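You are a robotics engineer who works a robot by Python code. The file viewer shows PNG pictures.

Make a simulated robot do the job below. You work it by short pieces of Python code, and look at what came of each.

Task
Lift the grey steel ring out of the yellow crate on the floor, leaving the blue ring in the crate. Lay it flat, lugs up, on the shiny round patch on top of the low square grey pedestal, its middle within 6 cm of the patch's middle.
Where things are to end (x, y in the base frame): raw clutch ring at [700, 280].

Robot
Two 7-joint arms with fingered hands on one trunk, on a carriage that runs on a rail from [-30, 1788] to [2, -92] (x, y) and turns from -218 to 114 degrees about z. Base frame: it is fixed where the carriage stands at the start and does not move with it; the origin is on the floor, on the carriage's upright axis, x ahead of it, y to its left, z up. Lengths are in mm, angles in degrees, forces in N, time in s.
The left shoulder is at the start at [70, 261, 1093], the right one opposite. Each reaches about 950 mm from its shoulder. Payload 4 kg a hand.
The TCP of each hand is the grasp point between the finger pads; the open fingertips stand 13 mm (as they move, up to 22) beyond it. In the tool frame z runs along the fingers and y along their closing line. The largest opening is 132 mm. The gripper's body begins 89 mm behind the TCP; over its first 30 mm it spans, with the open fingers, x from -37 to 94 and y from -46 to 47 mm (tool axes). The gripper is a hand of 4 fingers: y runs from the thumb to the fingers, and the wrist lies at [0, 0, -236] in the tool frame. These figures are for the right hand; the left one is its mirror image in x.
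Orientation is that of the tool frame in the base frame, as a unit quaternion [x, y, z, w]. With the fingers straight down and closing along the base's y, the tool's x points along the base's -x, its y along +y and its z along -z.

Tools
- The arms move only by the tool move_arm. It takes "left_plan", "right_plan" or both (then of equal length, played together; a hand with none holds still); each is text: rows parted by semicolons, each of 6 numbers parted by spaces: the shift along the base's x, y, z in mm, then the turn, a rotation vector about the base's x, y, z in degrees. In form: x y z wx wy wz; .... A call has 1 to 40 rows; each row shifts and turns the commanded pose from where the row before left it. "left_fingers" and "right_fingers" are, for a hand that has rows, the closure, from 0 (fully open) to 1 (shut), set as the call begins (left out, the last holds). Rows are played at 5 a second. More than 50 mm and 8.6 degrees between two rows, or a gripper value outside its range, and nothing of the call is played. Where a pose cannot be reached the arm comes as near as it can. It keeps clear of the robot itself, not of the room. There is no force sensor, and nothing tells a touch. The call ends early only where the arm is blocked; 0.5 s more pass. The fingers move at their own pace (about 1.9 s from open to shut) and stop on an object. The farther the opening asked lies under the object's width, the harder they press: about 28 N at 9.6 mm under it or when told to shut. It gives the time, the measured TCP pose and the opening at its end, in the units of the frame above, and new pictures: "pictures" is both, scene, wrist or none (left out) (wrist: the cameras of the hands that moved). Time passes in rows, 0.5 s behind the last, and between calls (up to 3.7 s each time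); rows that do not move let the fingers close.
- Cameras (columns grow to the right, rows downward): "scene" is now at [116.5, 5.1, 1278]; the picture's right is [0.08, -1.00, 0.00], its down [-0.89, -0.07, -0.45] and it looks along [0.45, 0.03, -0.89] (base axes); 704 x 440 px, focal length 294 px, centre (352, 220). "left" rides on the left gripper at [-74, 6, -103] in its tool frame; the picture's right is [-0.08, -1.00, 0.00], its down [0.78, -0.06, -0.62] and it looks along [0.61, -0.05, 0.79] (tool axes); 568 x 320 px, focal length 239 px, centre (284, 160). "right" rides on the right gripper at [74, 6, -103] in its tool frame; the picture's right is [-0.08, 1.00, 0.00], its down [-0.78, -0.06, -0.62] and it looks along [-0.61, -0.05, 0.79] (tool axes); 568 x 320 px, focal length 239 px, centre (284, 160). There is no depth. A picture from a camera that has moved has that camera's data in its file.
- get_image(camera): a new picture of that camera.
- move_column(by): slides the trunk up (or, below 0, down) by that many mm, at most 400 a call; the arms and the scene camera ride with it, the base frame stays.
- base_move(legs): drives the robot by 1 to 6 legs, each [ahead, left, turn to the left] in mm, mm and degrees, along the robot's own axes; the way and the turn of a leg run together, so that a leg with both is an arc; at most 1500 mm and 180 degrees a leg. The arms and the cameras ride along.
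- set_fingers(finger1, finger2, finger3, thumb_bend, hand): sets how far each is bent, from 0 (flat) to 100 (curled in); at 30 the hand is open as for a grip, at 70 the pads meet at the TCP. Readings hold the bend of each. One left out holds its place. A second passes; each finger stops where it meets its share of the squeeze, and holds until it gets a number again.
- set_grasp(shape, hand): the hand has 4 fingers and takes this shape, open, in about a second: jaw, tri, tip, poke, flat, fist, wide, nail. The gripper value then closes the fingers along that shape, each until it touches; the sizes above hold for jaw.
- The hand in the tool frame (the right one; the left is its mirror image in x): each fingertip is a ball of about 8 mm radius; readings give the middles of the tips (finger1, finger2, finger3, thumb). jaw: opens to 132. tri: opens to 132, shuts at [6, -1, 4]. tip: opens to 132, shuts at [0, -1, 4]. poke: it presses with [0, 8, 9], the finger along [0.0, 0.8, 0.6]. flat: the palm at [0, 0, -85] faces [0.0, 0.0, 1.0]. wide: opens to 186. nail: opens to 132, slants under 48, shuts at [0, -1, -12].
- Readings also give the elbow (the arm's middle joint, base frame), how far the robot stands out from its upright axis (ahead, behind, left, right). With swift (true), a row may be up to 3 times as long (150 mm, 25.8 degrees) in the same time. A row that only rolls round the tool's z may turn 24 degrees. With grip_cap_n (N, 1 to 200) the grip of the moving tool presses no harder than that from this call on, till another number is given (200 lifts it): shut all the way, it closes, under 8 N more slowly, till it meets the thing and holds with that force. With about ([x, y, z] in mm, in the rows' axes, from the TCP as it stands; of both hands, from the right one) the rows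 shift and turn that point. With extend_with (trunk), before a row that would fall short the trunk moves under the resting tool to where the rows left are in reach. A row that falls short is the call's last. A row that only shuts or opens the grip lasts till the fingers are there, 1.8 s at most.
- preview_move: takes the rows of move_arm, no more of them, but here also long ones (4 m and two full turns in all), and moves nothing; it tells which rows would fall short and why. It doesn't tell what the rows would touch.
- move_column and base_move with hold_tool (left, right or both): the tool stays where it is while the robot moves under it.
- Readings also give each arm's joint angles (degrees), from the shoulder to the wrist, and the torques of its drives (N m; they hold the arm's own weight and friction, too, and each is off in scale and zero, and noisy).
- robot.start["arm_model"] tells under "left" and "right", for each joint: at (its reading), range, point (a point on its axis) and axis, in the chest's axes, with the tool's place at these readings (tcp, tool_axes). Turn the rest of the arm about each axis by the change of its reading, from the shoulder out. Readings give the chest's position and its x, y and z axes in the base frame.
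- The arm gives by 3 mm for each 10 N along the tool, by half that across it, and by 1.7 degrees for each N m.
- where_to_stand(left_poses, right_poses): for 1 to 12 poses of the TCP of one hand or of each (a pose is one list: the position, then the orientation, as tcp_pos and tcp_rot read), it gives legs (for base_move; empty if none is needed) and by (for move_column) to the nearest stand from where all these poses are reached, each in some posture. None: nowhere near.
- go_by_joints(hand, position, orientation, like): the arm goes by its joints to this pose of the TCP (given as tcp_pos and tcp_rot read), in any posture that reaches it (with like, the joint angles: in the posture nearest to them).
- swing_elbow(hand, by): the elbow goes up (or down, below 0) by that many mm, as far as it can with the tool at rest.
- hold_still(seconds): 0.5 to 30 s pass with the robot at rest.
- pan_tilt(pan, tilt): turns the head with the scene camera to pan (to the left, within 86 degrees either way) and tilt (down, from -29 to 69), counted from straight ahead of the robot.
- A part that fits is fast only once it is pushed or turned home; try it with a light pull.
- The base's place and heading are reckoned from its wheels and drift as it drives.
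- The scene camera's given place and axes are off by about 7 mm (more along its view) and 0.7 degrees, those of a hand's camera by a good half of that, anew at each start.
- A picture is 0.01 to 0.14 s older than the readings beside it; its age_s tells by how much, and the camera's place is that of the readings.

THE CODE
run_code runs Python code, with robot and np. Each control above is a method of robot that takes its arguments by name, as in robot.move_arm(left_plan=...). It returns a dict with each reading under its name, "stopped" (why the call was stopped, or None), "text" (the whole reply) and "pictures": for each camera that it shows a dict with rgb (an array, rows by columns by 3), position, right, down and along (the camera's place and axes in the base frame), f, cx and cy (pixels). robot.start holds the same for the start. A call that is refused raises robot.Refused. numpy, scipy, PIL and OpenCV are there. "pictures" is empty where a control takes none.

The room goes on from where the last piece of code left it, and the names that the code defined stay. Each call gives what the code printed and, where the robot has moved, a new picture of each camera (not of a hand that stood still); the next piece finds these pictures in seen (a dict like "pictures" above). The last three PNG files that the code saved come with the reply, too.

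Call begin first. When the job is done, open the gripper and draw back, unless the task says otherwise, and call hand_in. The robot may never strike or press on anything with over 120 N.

Request:
begin()

```text
The code runs in /workdir/runs/start0.
t: 0.0
left_tcp_pos: [523.2, 247.3, 527.1]
left_tcp_rot: [-0.001, 1.0, -0.001, -0.001]
left_width: 131.8
left_shape: jaw
left_bend: [30.0, 30.0, 30.0, 30.0]
left_fingertips: [[-23.1, 73.5, 5.2], [0.6, 74.7, 5.4], [23.2, 74.4, 5.0], [-0.6, -75.9, 3.6]]
left_joint angles: [14.1, -8.5, -2.1, 84.1, -7.8, -98.6, 93.0]
left_joint torques: [13.75, -2.15, -1.61, 8.44, -0.89, 0.2, 0.05]
left_elbow: [190.3, 206.6, 742.2]
right_tcp_pos: [576.4, -219.4, 511.4]
right_tcp_rot: [0.0, 1.0, 0.0, 0.0]
right_width: 132.0
right_shape: jaw
right_bend: [30.0, 30.0, 30.0, 30.0]
right_fingertips: [[22.8, 73.6, 4.8], [-0.4, 73.2, 5.1], [-23.3, 74.1, 5.0], [0.0, -75.4, 3.7]]
right_joint angles: [30.9, 19.9, -50.4, 78.0, 35.6, -86.1, -50.2]
right_joint torques: [18.77, 1.12, 5.37, 6.04, -0.66, 0.14, -0.04]
right_elbow: [271.3, -365.8, 796.8]
trunk travel left (down, up): [-571.0, 369.0]
robot x, y, heading: [0.6, 2.0, 0.0]
stands out: [626.0, 219.0, 2000.0, 449.0]
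chest position: [-0.5, 0.6, 1094.1]
chest axes: [[1.0, 0.0, 0.0], [0.0, 1.0, 0.0], [0.0, 0.0, 1.0]]
head pan, tilt: [4.4, 63.1]
at 0 s; pictures: scene, right, left
```

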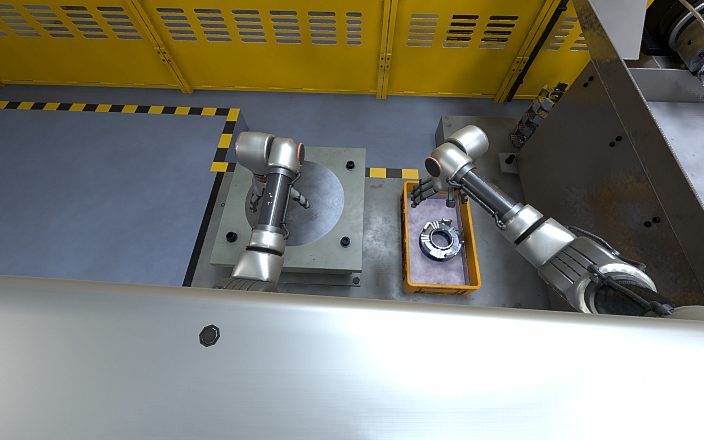

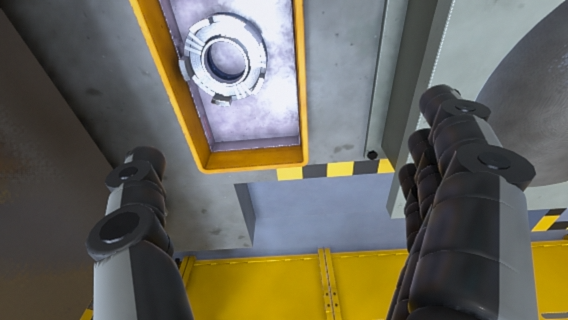

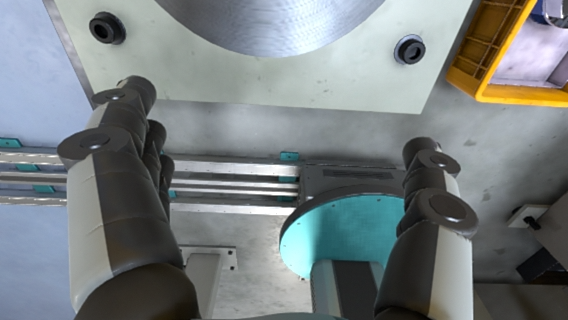

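```python
from PIL import Image
import cv2, json
S=robot.start
print(S.keys())
for k,p in S['pictures'].items():
    print(k,{a:(b if a!='rgb' else b.shape) for a,b in p.items()})
print(S['arm_model'])
def crop(p,x0,y0,x1,y1,s,name):
    im=Image.fromarray(p['rgb'][y0:y1,x0:x1]).resize(((x1-x0)*s,(y1-y0)*s),Image.BICUBIC); im.save(name)
crop(S['pictures']['scene'],380,160,500,310,6,'a.png')
crop(S['pictures']['right'],140,0,320,180,5,'b.png')
```

```text
dict_keys(['stopped', 'text', 't', 'left_tcp_pos', 'left_tcp_rot', 'left_width', 'left_shape', 'left_bend', 'left_fingertips', 'left_joint angles', 'left_joint torques', 'left_elbow', 'right_tcp_pos', 'right_tcp_rot', 'right_width', 'right_shape', 'right_bend', 'right_fingertips', 'right_joint angles', 'right_joint torques', 'right_elbow', 'trunk travel left (down, up)', 'robot x, y, heading', 'stands out', 'chest position', 'chest axes', 'head pan, tilt', 'pictures', 'arm_model'])
scene {'position': array([ 116.5,    5.1, 1278. ]), 'right': array([ 0.076 , -0.9971,  0.    ]), 'down': array([-0.889 , -0.0678, -0.4529]), 'along': array([ 0.4516,  0.0344, -0.8916]), 'f': 293.5, 'cx': 352.0, 'cy': 220.0, 'age_s': 0.03, 'rgb': (440, 704, 3)}
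right {'position': array([ 503. , -213.8,  615.6]), 'right': array([0.0773, 0.997 , 0.0016]), 'down': array([ 0.7836, -0.0618,  0.6182]), 'along': array([ 0.6165, -0.0465, -0.786 ]), 'f': 239.3, 'cx': 284.0, 'cy': 160.0, 'age_s': 0.047, 'rgb': (320, 568, 3)}
left {'position': array([599.3, 253.1, 628.5]), 'right': array([ 0.0788, -0.9969, -0.0012]), 'down': array([-0.7849, -0.0628,  0.6163]), 'along': array([-0.6145, -0.0476, -0.7875]), 'f': 239.3, 'cx': 284.0, 'cy': 160.0, 'age_s': 0.044, 'rgb': (320, 568, 3)}
{'left': {'at': [14.13, -8.52, -2.14, 84.1, -7.81, -98.6, 93.01], 'range': [[-66.0, 170.0], [-23.0, 147.0], [-147.0, 147.0], [2.0, 144.0], [-164.0, 164.0], [-115.0, 115.0], [-172.0, 172.0]], 'point': [[70.0, 187.9, 0.0], [70.0, 261.0, 0.0], [97.0, 244.5, -107.2], [190.3, 204.7, -349.5], [299.1, 194.7, -364.4], [524.3, 247.7, -330.8], [524.3, 247.7, -385.8]], 'axis': [[0.0, -1.0, 0.0], [0.9698, 0.0, 0.244], [-0.2414, 0.1481, 0.9591], [-0.0724, -0.9883, 0.1344], [-0.9874, 0.052, -0.1494], [-0.0526, -0.9986, 0.0], [0.0001, 0.0, 1.0]], 'slides': [False, False, False, False, False, False, False], 'tcp': [524.3, 247.6, -567.2], 'tool_axes': [[-1.0, 0.0001, 0.0001], [0.0001, 1.0, 0.0], [-0.0001, 0.0, -1.0]]}, 'right': {'at': [30.89, 19.86, -50.39, 78.0, 35.62, -86.14, -50.24], 'range': [[-66.0, 170.0], [-23.0, 147.0], [-147.0, 147.0], [2.0, 144.0], [-164.0, 164.0], [-115.0, 115.0], [-172.0, 172.0]], 'point': [[70.0, -187.9, 0.0], [70.0, -261.0, 0.0], [124.0, -299.0, -90.2], [271.3, -364.9, -297.5], [362.7, -312.6, -330.0], [576.5, -218.9, -345.1], [576.5, -219.0, -400.1]], 'axis': [[0.0, -1.0, 0.0], [-0.8582, 0.0, -0.5134], [0.4829, -0.3397, -0.8071], [0.55, -0.5996, 0.5814], [0.7669, 0.6382, -0.0673], [0.6396, -0.7687, 0.0003], [0.0002, -0.0003, -1.0]], 'slides': [False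, False, False, False, False, False, False], 'tcp': [576.5, -219.0, -581.5], 'tool_axes': [[-1.0, -0.0001, -0.0002], [-0.0001, 1.0, -0.0003], [0.0002, -0.0003, -1.0]]}}
at 0 s; pictures: a.png, b.png
```

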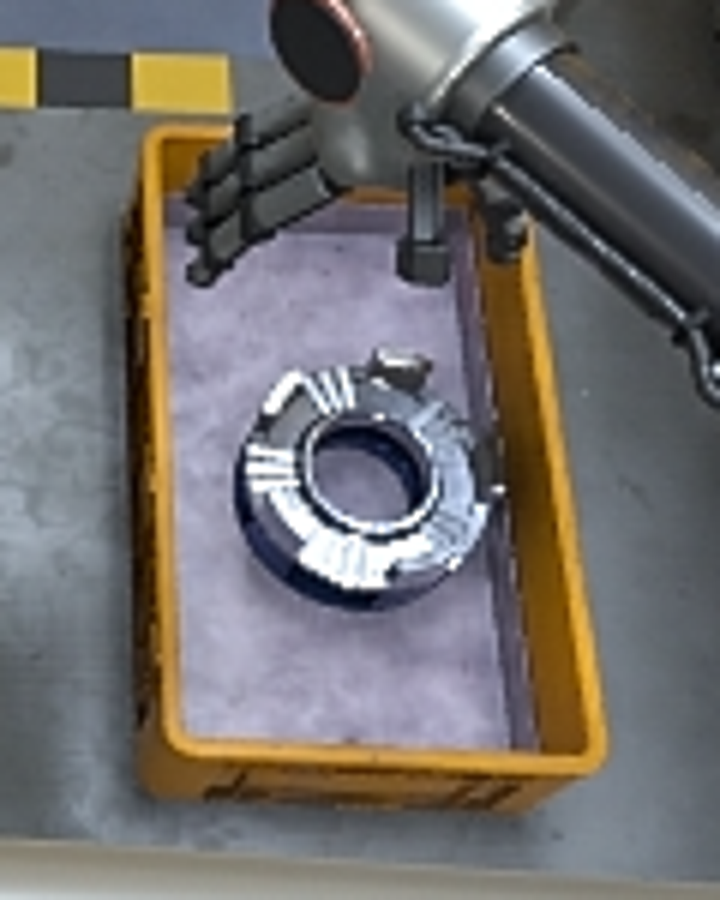

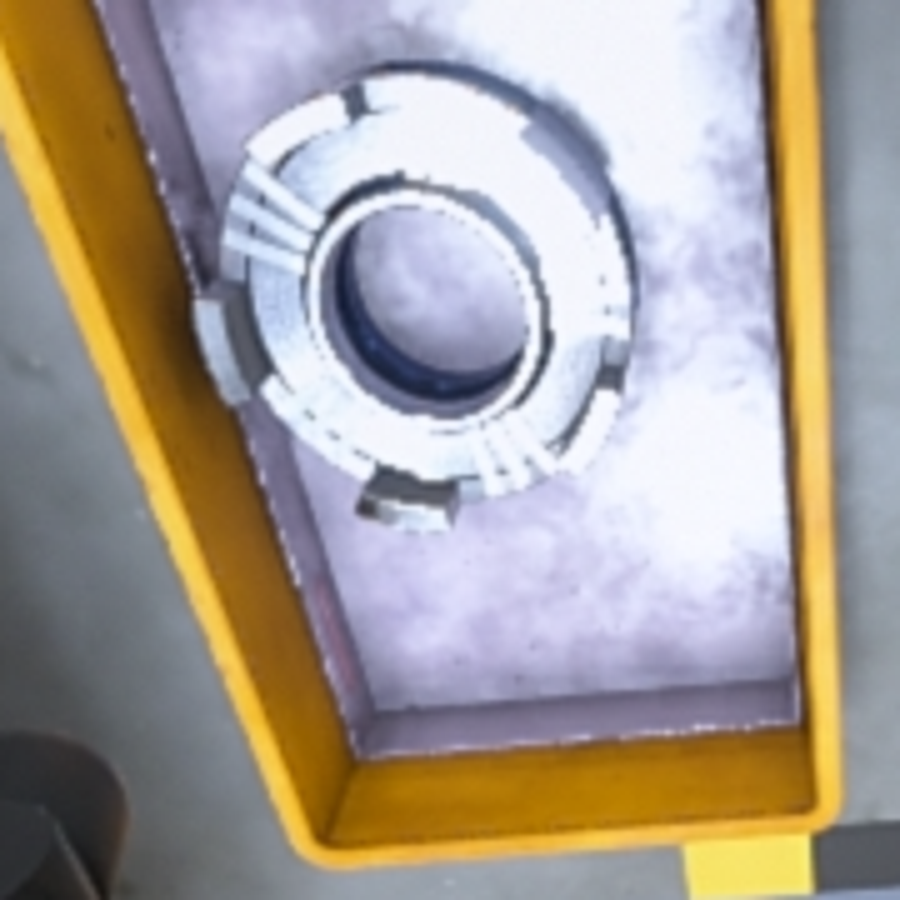

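```python
from scipy.spatial.transform import Rotation as R
np.set_printoptions(precision=1,suppress=True)
def ray(p,u,v):
    d=np.array(p['along'])+np.array(p['right'])*(u-p['cx'])/p['f']+np.array(p['down'])*(v-p['cy'])/p['f']
    return np.array(p['position'],float),d/np.linalg.norm(d)
def onz(p,u,v,z):
    o,d=ray(p,u,v); return o+d*(z-o[2])/d[2]
def tri(*obs):
    A=np.zeros((3,3));b=np.zeros(3);rs=[]
    for p,u,v in obs:
        o,d=ray(p,u,v);M=np.eye(3)-np.outer(d,d);A+=M;b+=M@o;rs.append((o,M))
    x=np.linalg.solve(A,b)
    return x,[round(float(np.linalg.norm(M@(x-o))),1) for o,M in rs]
def proj(p,X):
    X=np.array(X,float)-p['position']
    z=X@np.array(p['along'])
    return np.stack([p['cx']+p['f']*(X@np.array(p['right']))/z,p['cy']+p['f']*(X@np.array(p['down']))/z],-1)
P0=S['pictures'];sc,rc,lc=P0['scene'],P0['right'],P0['left']
print('ring',tri((sc,441.7,239.7),(rc,225.6,61)))
print('crate far left',tri((sc,380+150/6,160+130/6),(rc,140+830/5,820/5)))
print('crate near left',tri((sc,380+170/6,160+750/6),(lc,476,97)))
print('ped bolt', tri((sc,345,241),(lc,411,50)), tri((sc,231,237),(lc,104,28)))
print('ped corner', tri((sc,361,271),(lc,421,114)))
crop(sc,200,130,380,300,5,'a.png')
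```

```text
ring (array([ 626.4, -332.8,  145.6]), [0.2, 0.2])
crate far left (array([ 935.3, -186.3,   96.9]), [5.5, 5.5])
crate near left (array([ 422.7, -189.1,  129.8]), [7.0, 7.0])
ped bolt (array([532.4,  66.9, 273.2]), [5.4, 5.4]) (array([522.2, 490.4, 267.3]), [0.9, 0.9])
ped corner (array([429.2,  -0.2, 255.2]), [4.2, 4.2])
at 0 s; pictures: a.png
```

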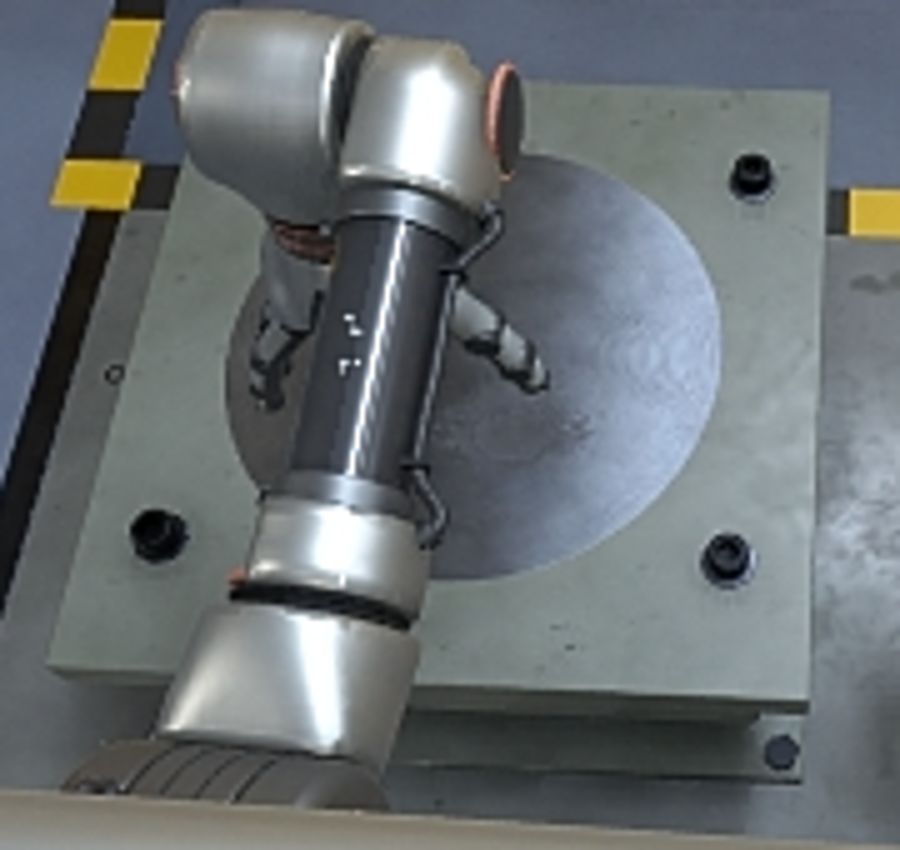

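```python
r=robot.pan_tilt(pan=-45,tilt=45); Image.fromarray(r['pictures']['scene']['rgb']).save('a.png'); pa=r['pictures']['scene']
r=robot.pan_tilt(pan=50,tilt=45); Image.fromarray(r['pictures']['scene']['rgb']).save('b.png'); pb=r['pictures']['scene']
r=robot.pan_tilt(pan=0,tilt=55); print(r['text'])
```

```text
t: 5.3
left_tcp_pos: [523.2, 247.3, 527.1]
left_tcp_rot: [-0.001, 1.0, -0.001, -0.001]
left_width: 131.8
left_shape: jaw
left_bend: [30.0, 30.0, 30.0, 30.0]
left_fingertips: [[-23.1, 73.5, 5.2], [0.6, 74.7, 5.4], [23.2, 74.4, 5.0], [-0.6, -75.9, 3.6]]
left_joint angles: [14.1, -8.5, -2.1, 84.1, -7.8, -98.6, 93.0]
left_joint torques: [13.6, -2.65, -1.32, 8.65, -0.94, 0.2, 0.08]
left_elbow: [190.3, 206.6, 742.2]
right_tcp_pos: [576.4, -219.4, 511.4]
right_tcp_rot: [0.0, 1.0, 0.0, 0.0]
right_width: 132.0
right_shape: jaw
right_bend: [30.0, 30.0, 30.0, 30.0]
right_fingertips: [[22.8, 73.6, 4.8], [-0.4, 73.2, 5.1], [-23.3, 74.1, 5.0], [0.0, -75.4, 3.7]]
right_joint angles: [30.9, 19.9, -50.4, 78.0, 35.6, -86.1, -50.2]
right_joint torques: [19.37, 0.75, 5.37, 5.8, -0.72, 0.1, 0.05]
right_elbow: [271.3, -365.8, 796.8]
trunk travel left (down, up): [-571.0, 369.0]
robot x, y, heading: [0.6, 2.0, 0.0]
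stands out: [626.0, 219.0, 2000.0, 449.0]
chest position: [-0.5, 0.6, 1094.1]
chest axes: [[1.0, 0.0, 0.0], [0.0, 1.0, 0.0], [0.0, 0.0, 1.0]]
head pan, tilt: [0.1, 55.0]
at 5 s; pictures: scene, a.png, b.png
```

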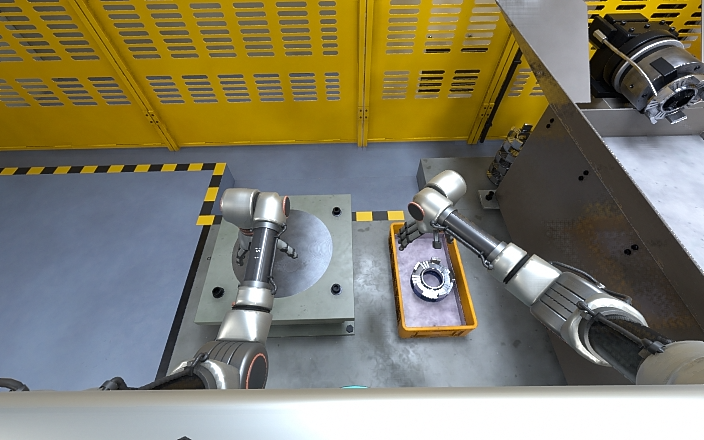

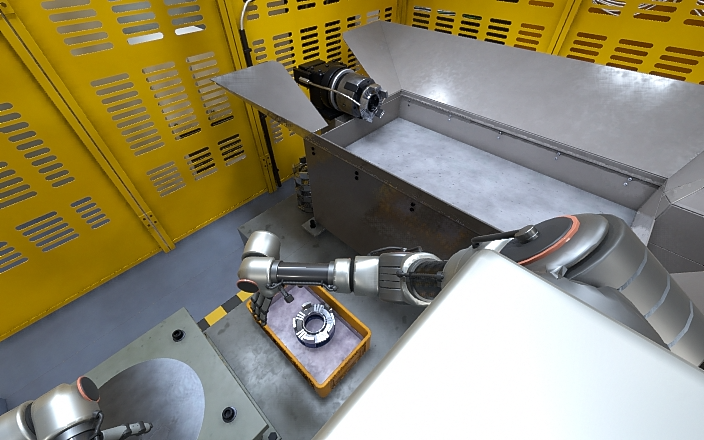

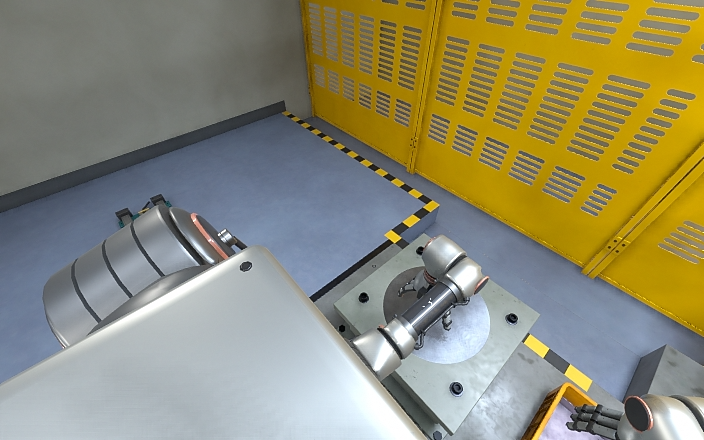

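```python
s1=seen['scene']
print(onz(s1,565,383,0),onz(s1,505,225,0))
print('tank top',tri((s1,578,111),(pa,316,137)))
print('flap tip',tri((s1,497,1),(pa,212,80)))
for z in (600,700,800,900): print(z,onz(s1,704,280,z),onz(s1,578,111,z))
def rows(d,w=(0,0,0),step=40,astep=7,n=None):
    d=np.array(d,float);w=np.array(w,float)
    if n is None: n=max(1,int(np.ceil(np.linalg.norm(d)/step)),int(np.ceil(np.linalg.norm(w)/astep)))
    return ';'.join([' '.join('%.3f'%x for x in np.r_[d,w]/n)]*n)
print(robot.preview_move(left_plan=rows([0,300,350]))['text'])
```

```text
[ 262.6 -821.6    0. ] [ 998.1 -809.4    0. ]
tank top (array([ 763.2, -557. ,  849.1]), [0.4, 0.4])
flap tip (array([1555.7, -596.5,  811.6]), [5.7, 5.7])
600 [ 426.6 -881.2  600. ] [1125.3 -873.6  600. ]
700 [ 383.  -753.1  700. ] [ 980.2 -746.7  700. ]
800 [ 339.5 -625.1  800. ] [ 835.1 -619.7  800. ]
900 [ 295.9 -497.   900. ] [ 690.  -492.8  900. ]
every row is in reach
left fingertips at the last pose, as now bent (base frame): [[547.0, 622.0, 872.0], [524.0, 622.0, 872.0], [501.0, 622.0, 872.0], [524.0, 472.0, 873.0]]
at 5 s; pictures: scene
```

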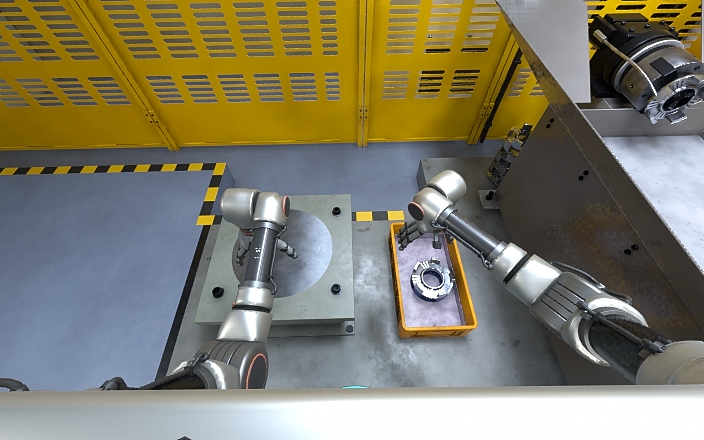

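```python
def st(r,h='right'):
    print('t',r['t'],'stopped',r['stopped'])
    for k in ['tcp_pos','tcp_rot','width','bend','elbow','joint angles','joint torques']:
        print(' ',h,k,r[h+'_'+k])
    print('  robot',r['robot x, y, heading'],'chest',r['chest position'],'out',r['stands out'])
r=robot.move_arm(left_plan=rows([-50,330,350])); st(r,'left')
r=robot.move_arm(right_plan=rows([-60,-100,-60]),pictures='both'); st(r)
```

```text
t 9.8 stopped None
  left tcp_pos [474.1, 577.2, 875.3]
  left tcp_rot [-0.001, 1.0, -0.002, -0.001]
  left width 131.9
  left bend [30.0, 30.0, 30.0, 30.0]
  left elbow [137.1, 629.3, 1061.4]
  left joint angles [46.3, 82.2, -39.0, 109.6, 87.5, -98.8, 114.6]
  left joint torques [11.44, 12.32, 9.15, 1.19, -0.92, 0.15, 0.01]
  robot [0.6, 2.0, 0.0] chest [-0.2, 0.0, 1091.3] out [626.0, 218.0, 2000.0, 450.0]
t 11.1 stopped None
  right tcp_pos [517.0, -318.1, 451.9]
  right tcp_rot [0.0, 1.0, 0.001, 0.0]
  right width 132.0
  right bend [30.0, 30.0, 30.0, 30.0]
  right elbow [209.7, -430.3, 786.9]
  right joint angles [21.2, 30.3, -47.9, 80.9, 36.9, -76.5, -55.4]
  right joint torques [15.78, 4.23, 5.87, 5.34, -0.57, 0.12, 0.01]
  robot [0.6, 2.0, 0.0] chest [-0.4, 0.0, 1091.4] out [575.0, 219.0, 2000.0, 514.0]
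at 11 s; pictures: scene, right, left
```

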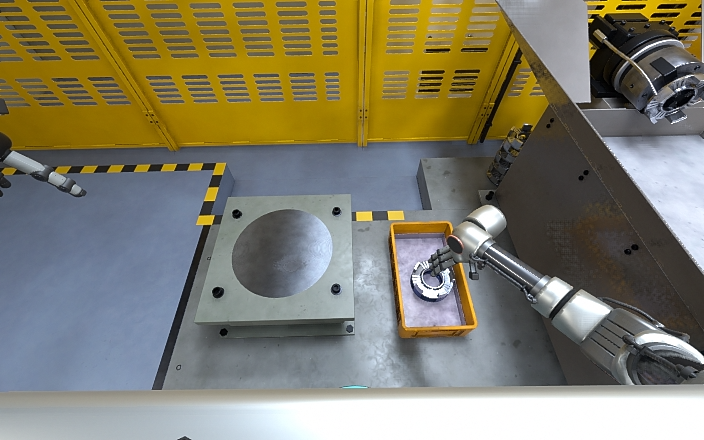

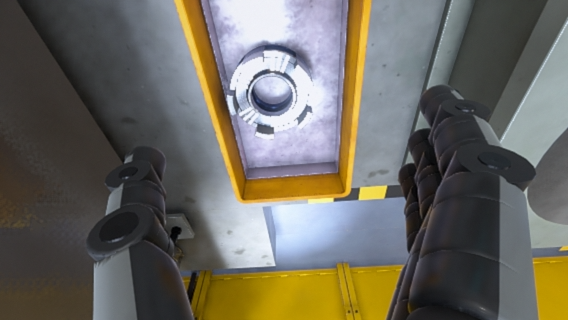

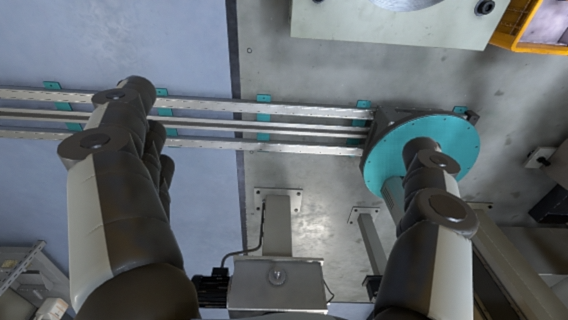

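```python
s2=seen['scene'];r2=seen['right'];l2=seen['left']
crop(s2,180,180,370,345,5,'a.png')
crop(r2,210,30,330,150,8,'b.png')
crop(s2,380,210,490,345,7,'c.png')
for uv in [(232,254),(332,252),(284,209),(280,298),(194,322),(354,318),(351,195),(225,196)]:
    print(uv,onz(s2,*uv,255))
```

```text
(232, 254) [684.9 477.5 255. ]
(332, 252) [694.3  80.5 255. ]
(284, 209) [909.3 300.9 255. ]
(280, 298) [505.1 261.3 255. ]
(194, 322) [419.5 546.3 255. ]
(354, 318) [433.7  -6.5 255. ]
(351, 195) [989.8   5.6 255. ]
(225, 196) [983.3 579.8 255. ]
at 11 s; pictures: a.png, b.png, c.png
```

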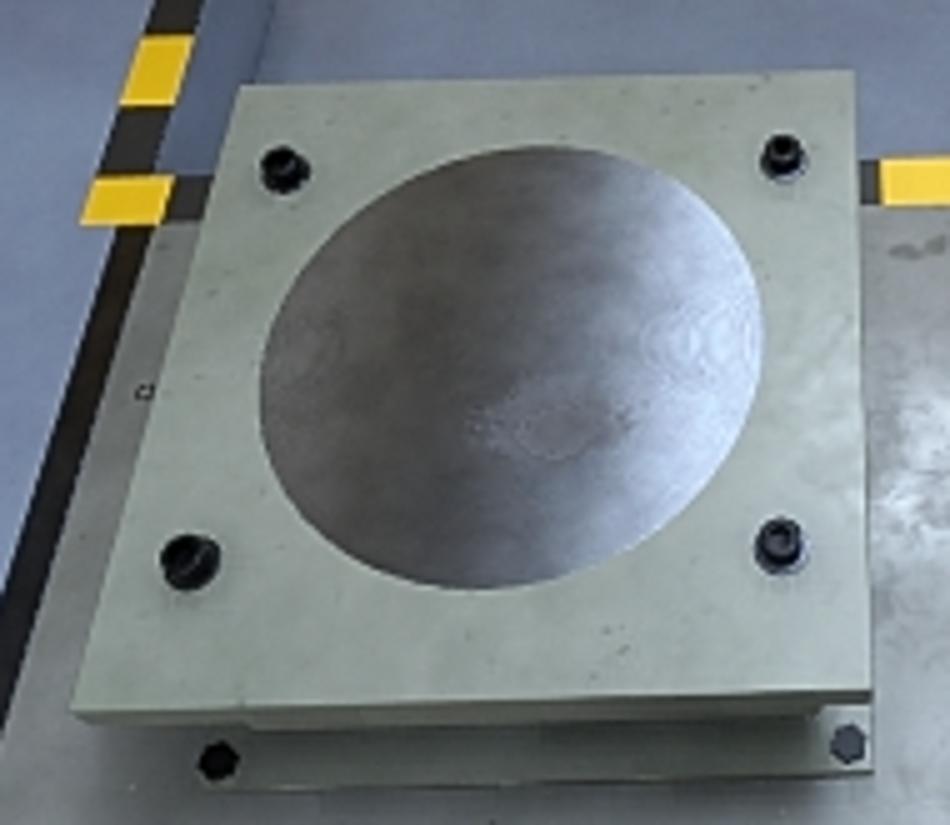

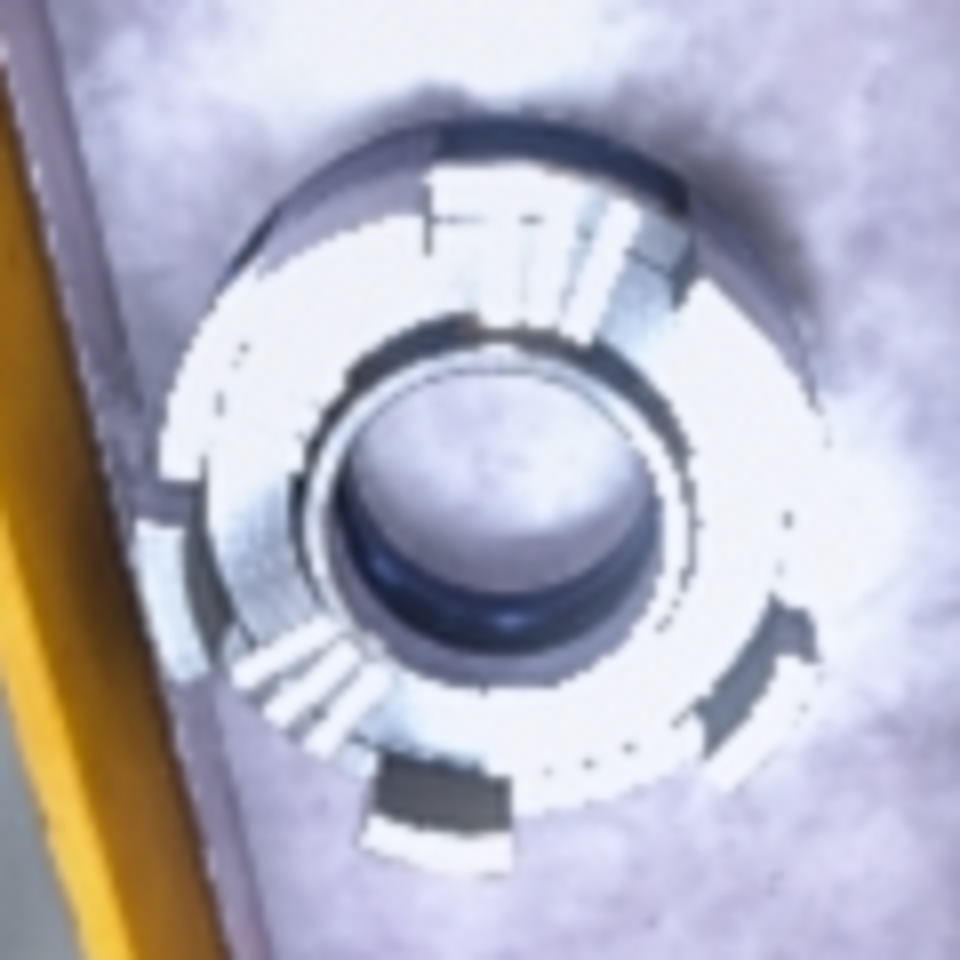

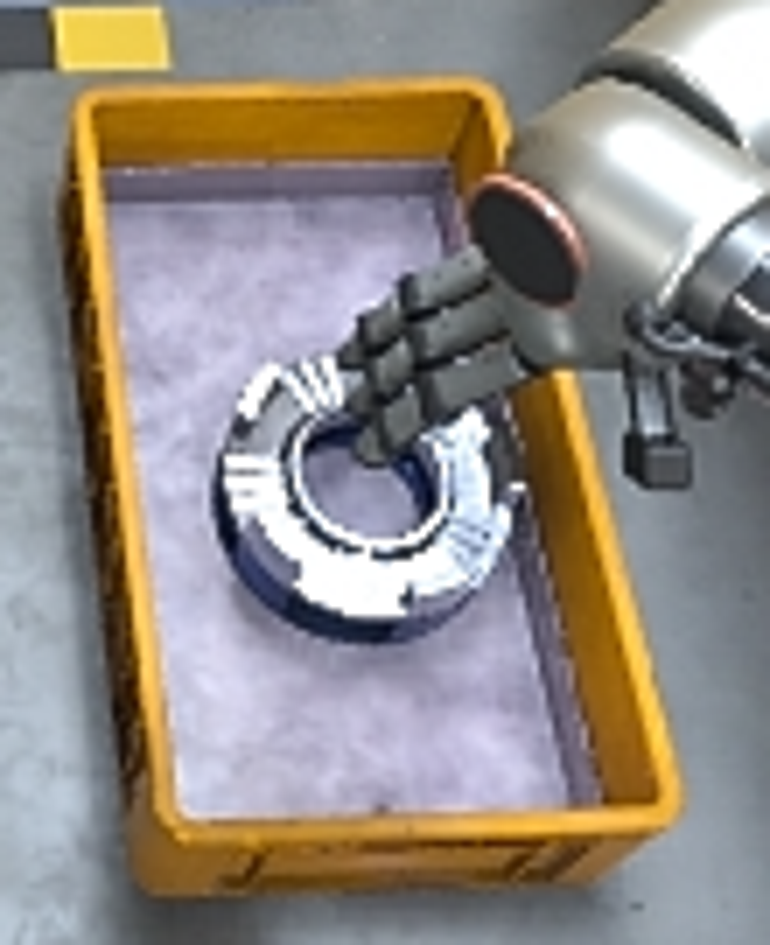

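```python
r=robot.base_move(legs=[[0,130,0]]); st(r)
print(robot.preview_move(right_plan=rows([0,-130,0]))['text'])
r=robot.move_column(by=-100); st(r)
r=robot.move_arm(right_plan=rows([20,-140,0]),pictures='both'); st(r)
```

```text
t 12.2 stopped None
  right tcp_pos [516.3, -185.6, 453.8]
  right tcp_rot [0.0, 1.0, -0.004, 0.0]
  right width 132.0
  right bend [30.0, 30.0, 30.0, 30.0]
  right elbow [206.7, -296.7, 787.7]
  right joint angles [21.3, 30.2, -47.9, 80.9, 36.7, -76.7, -55.3]
  right joint torques [16.09, 6.22, 5.66, 4.73, -0.76, 0.0, 0.03]
  robot [-5.8, 131.9, -0.1] chest [-1.2, 135.9, 1092.5] out [575.0, 219.0, 1868.0, 510.0]
every row is in reach
right fingertips at the last pose, as now bent (base frame): [[493.0, -242.0, 447.0], [516.0, -242.0, 447.0], [539.0, -242.0, 447.0], [516.0, -391.0, 448.0]]
t 14.0 stopped None
  right tcp_pos [515.2, -185.8, 353.0]
  right tcp_rot [0.0, 1.0, 0.0, 0.001]
  right width 132.0
  right bend [30.0, 30.0, 30.0, 30.0]
  right elbow [208.2, -295.7, 690.1]
  right joint angles [21.2, 30.2, -47.9, 81.0, 36.8, -76.6, -55.3]
  right joint torques [16.15, 4.33, 5.41, 5.25, -0.6, 0.19, -0.02]
  robot [-5.8, 131.8, -0.1] chest [-2.6, 130.8, 993.9] out [575.0, 219.0, 1869.0, 513.0]
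t 15.3 stopped None
  right tcp_pos [533.6, -324.7, 352.2]
  right tcp_rot [0.0, 1.0, 0.001, 0.001]
  right width 132.0
  right bend [30.0, 30.0, 30.0, 30.0]
  right elbow [217.9, -340.1, 722.9]
  right joint angles [24.7, 37.3, -44.3, 68.6, 47.0, -69.9, -71.6]
  right joint torques [15.93, 8.21, 5.79, 3.88, -0.68, 0.19, 0.02]
  robot [-5.8, 131.8, -0.1] chest [-2.4, 130.9, 993.9] out [581.0, 218.0, 1869.0, 551.0]
at 15 s; pictures: scene, right, left
```

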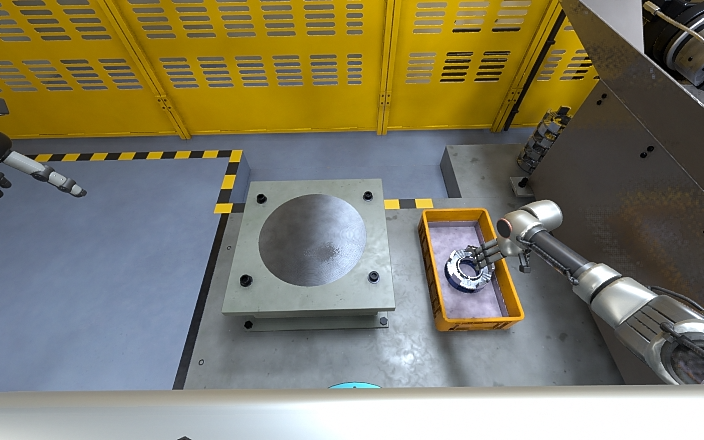

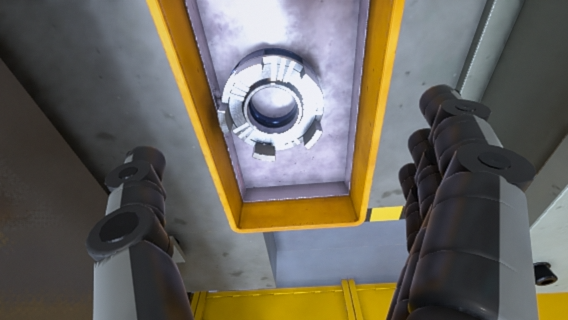

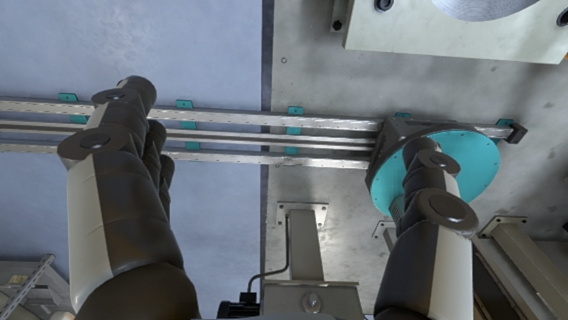

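```python
s3=seen['scene'];r3=seen['right']
crop(r3,205,35,335,170,7,'a.png')
r=robot.move_column(by=-100); st(r)
r4=robot.get_image(camera='right')['pictures']['right']
s4=robot.get_image(camera='scene')['pictures']['scene']
crop(r4,190,40,360,220,6,'b.png')
crop(s4,420,210,550,360,7,'c.png')
```

```text
t 17.1 stopped None
  right tcp_pos [532.6, -326.0, 253.3]
  right tcp_rot [0.0, 1.0, 0.0, 0.001]
  right width 132.0
  right bend [30.0, 30.0, 30.0, 30.0]
  right elbow [215.8, -338.8, 620.6]
  right joint angles [24.6, 37.2, -44.0, 68.6, 46.8, -70.0, -71.7]
  right joint torques [16.86, 7.58, 5.71, 3.81, -0.57, 0.19, -0.08]
  robot [-5.8, 131.8, -0.1] chest [-1.7, 132.1, 893.5] out [580.0, 219.0, 1869.0, 550.0]
at 17 s; pictures: scene, right, left, a.png, b.png, c.png
```

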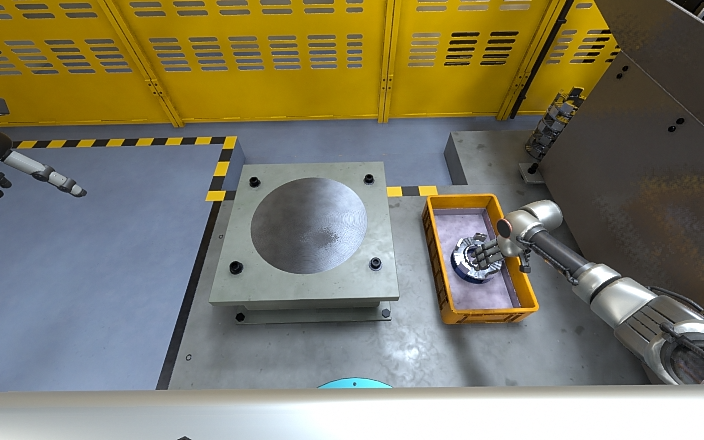

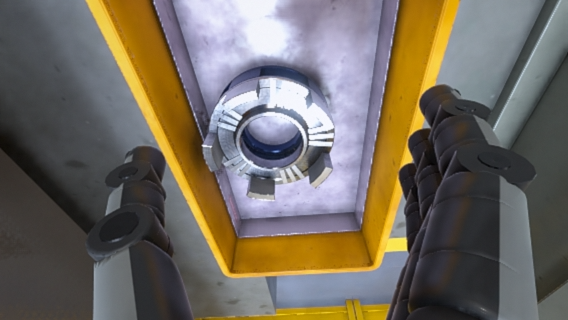

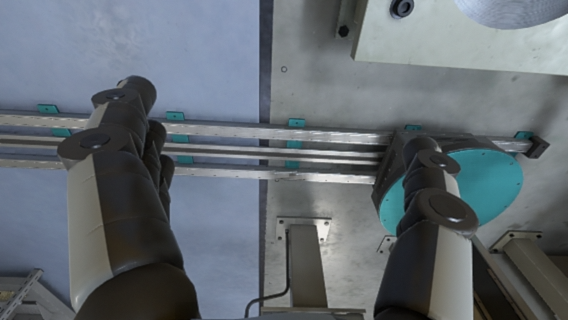

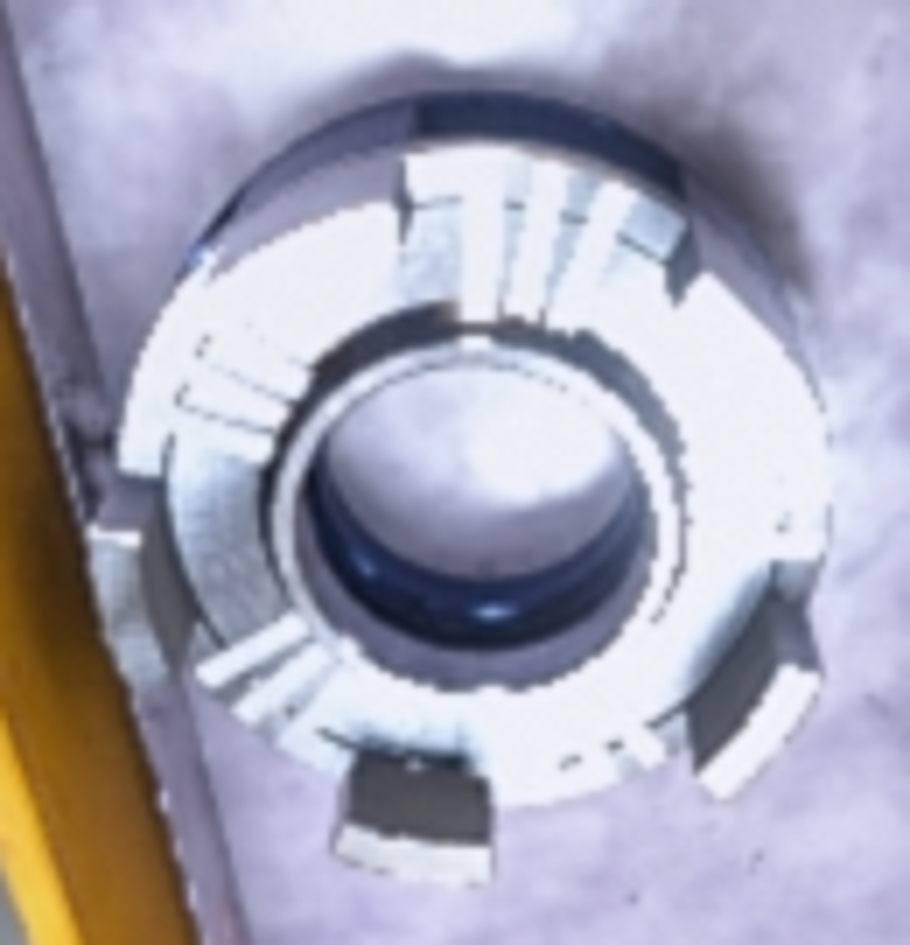

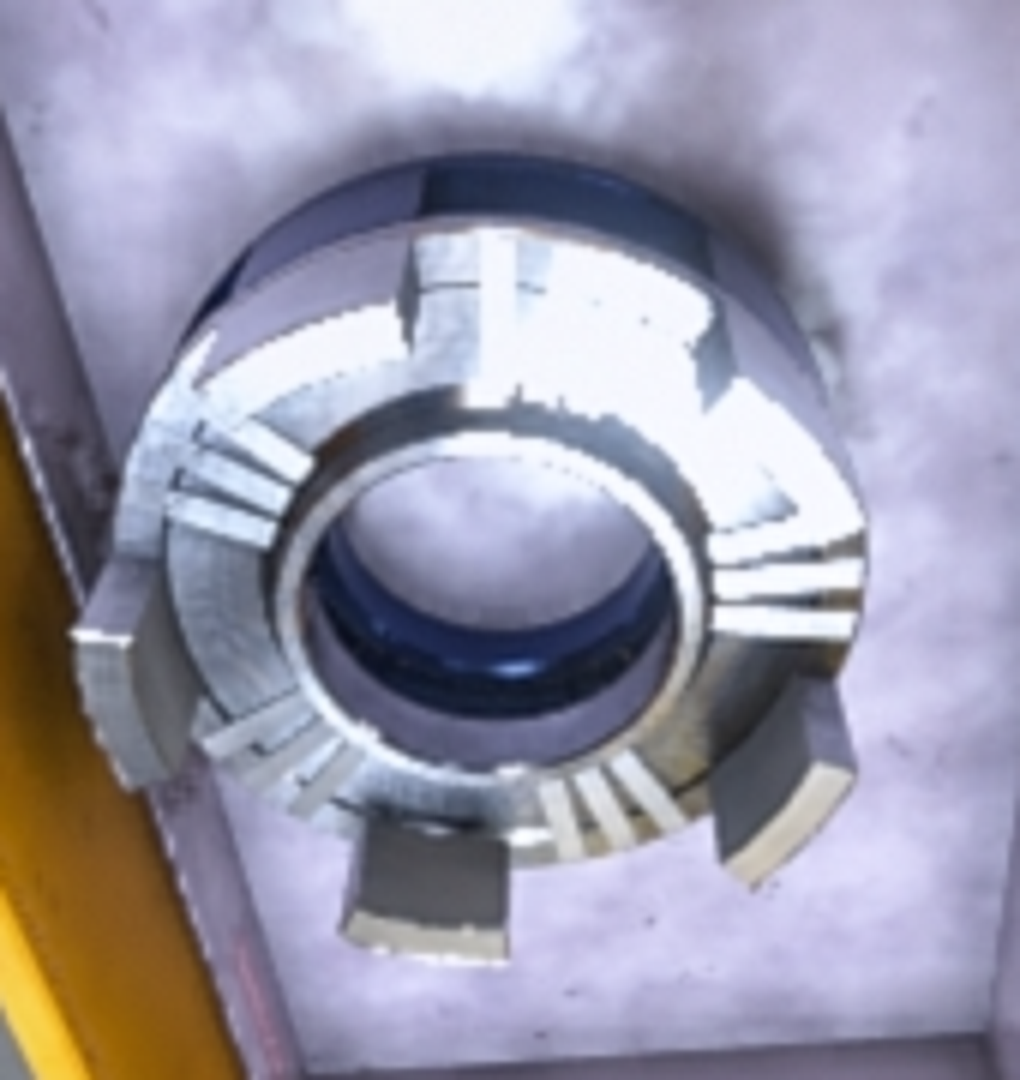

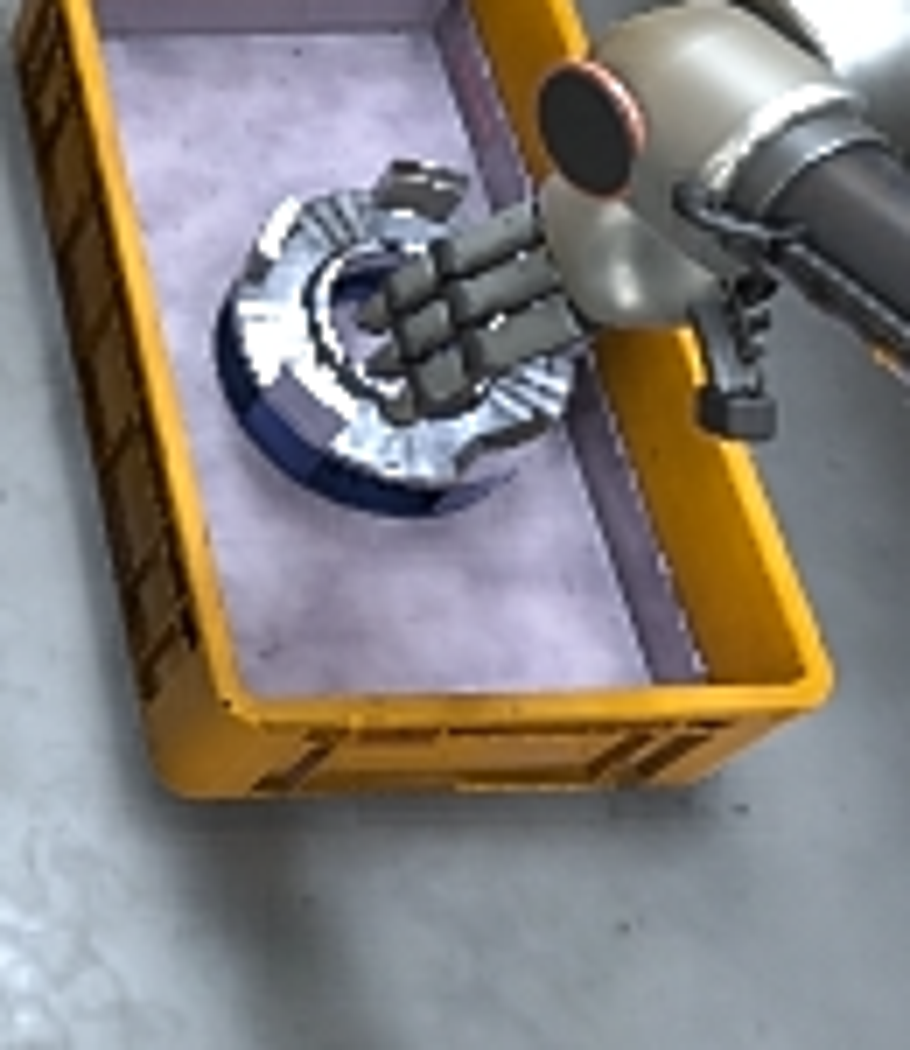

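```python
r=robot.move_arm(right_plan=rows([110,0,0]),pictures='wrist'); st(r); r5=r['pictures']['right']
r=robot.move_arm(right_plan=rows([-60,130,0]),pictures='wrist'); st(r); r6=r['pictures']['right']
r=robot.move_arm(right_plan=rows([-140,-130,0]),pictures='wrist'); st(r); r7=r['pictures']['right']
for i,p in enumerate((r5,r6,r7)):
    c=proj(p,[630,-335,100]); print(c)
    x0=int(np.clip(c[0]-90,0,568-180));y0=int(np.clip(c[1]-90,0,320-180)); print(x0,y0)
    crop(p,x0,y0,x0+180,y0+180,6,'abc'[i]+'.png')
```

```text
t 18.2 stopped None
  right tcp_pos [626.8, -325.9, 251.4]
  right tcp_rot [0.0, 1.0, 0.001, 0.001]
  right width 132.0
  right bend [30.0, 30.0, 30.0, 30.0]
  right elbow [351.2, -222.9, 667.9]
  right joint angles [49.0, 18.5, -56.5, 19.5, 59.6, -59.5, -92.4]
  right joint torques [23.25, 3.54, 1.89, 2.18, -0.67, 0.2, 0.0]
  robot [-5.8, 131.8, -0.1] chest [-1.6, 132.1, 893.2] out [674.0, 219.0, 1869.0, 544.0]
t 19.6 stopped None
  right tcp_pos [567.2, -193.7, 251.2]
  right tcp_rot [0.0, 1.0, -0.001, 0.001]
  right width 132.0
  right bend [30.0, 30.0, 30.0, 30.0]
  right elbow [246.5, -249.4, 587.9]
  right joint angles [26.5, 22.6, -41.8, 66.8, 34.5, -76.7, -64.7]
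  right joint torques [18.6, 3.02, 4.81, 5.19, -0.61, 0.19, -0.01]
  robot [-5.8, 131.8, -0.1] chest [-2.0, 131.5, 892.7] out [616.0, 218.0, 1869.0, 468.0]
t 21.0 stopped None
  right tcp_pos [427.6, -326.1, 250.3]
  right tcp_rot [0.0, 1.0, 0.0, 0.001]
  right width 132.0
  right bend [30.0, 30.0, 30.0, 30.0]
  right elbow [112.6, -372.3, 611.7]
  right joint angles [3.4, 43.4, -31.9, 90.1, 40.1, -71.7, -66.1]
  right joint torques [10.37, 9.58, 5.69, 4.38, -0.54, 0.07, -0.07]
  robot [-5.8, 131.8, -0.1] chest [-2.0, 131.6, 892.7] out [575.0, 218.0, 1868.0, 588.0]
[276.6  68.6]
186 0
[173.4 125.1]
83 35
[289.5 199.4]
199 109
at 21 s; pictures: scene, right, a.png, b.png, c.png
```

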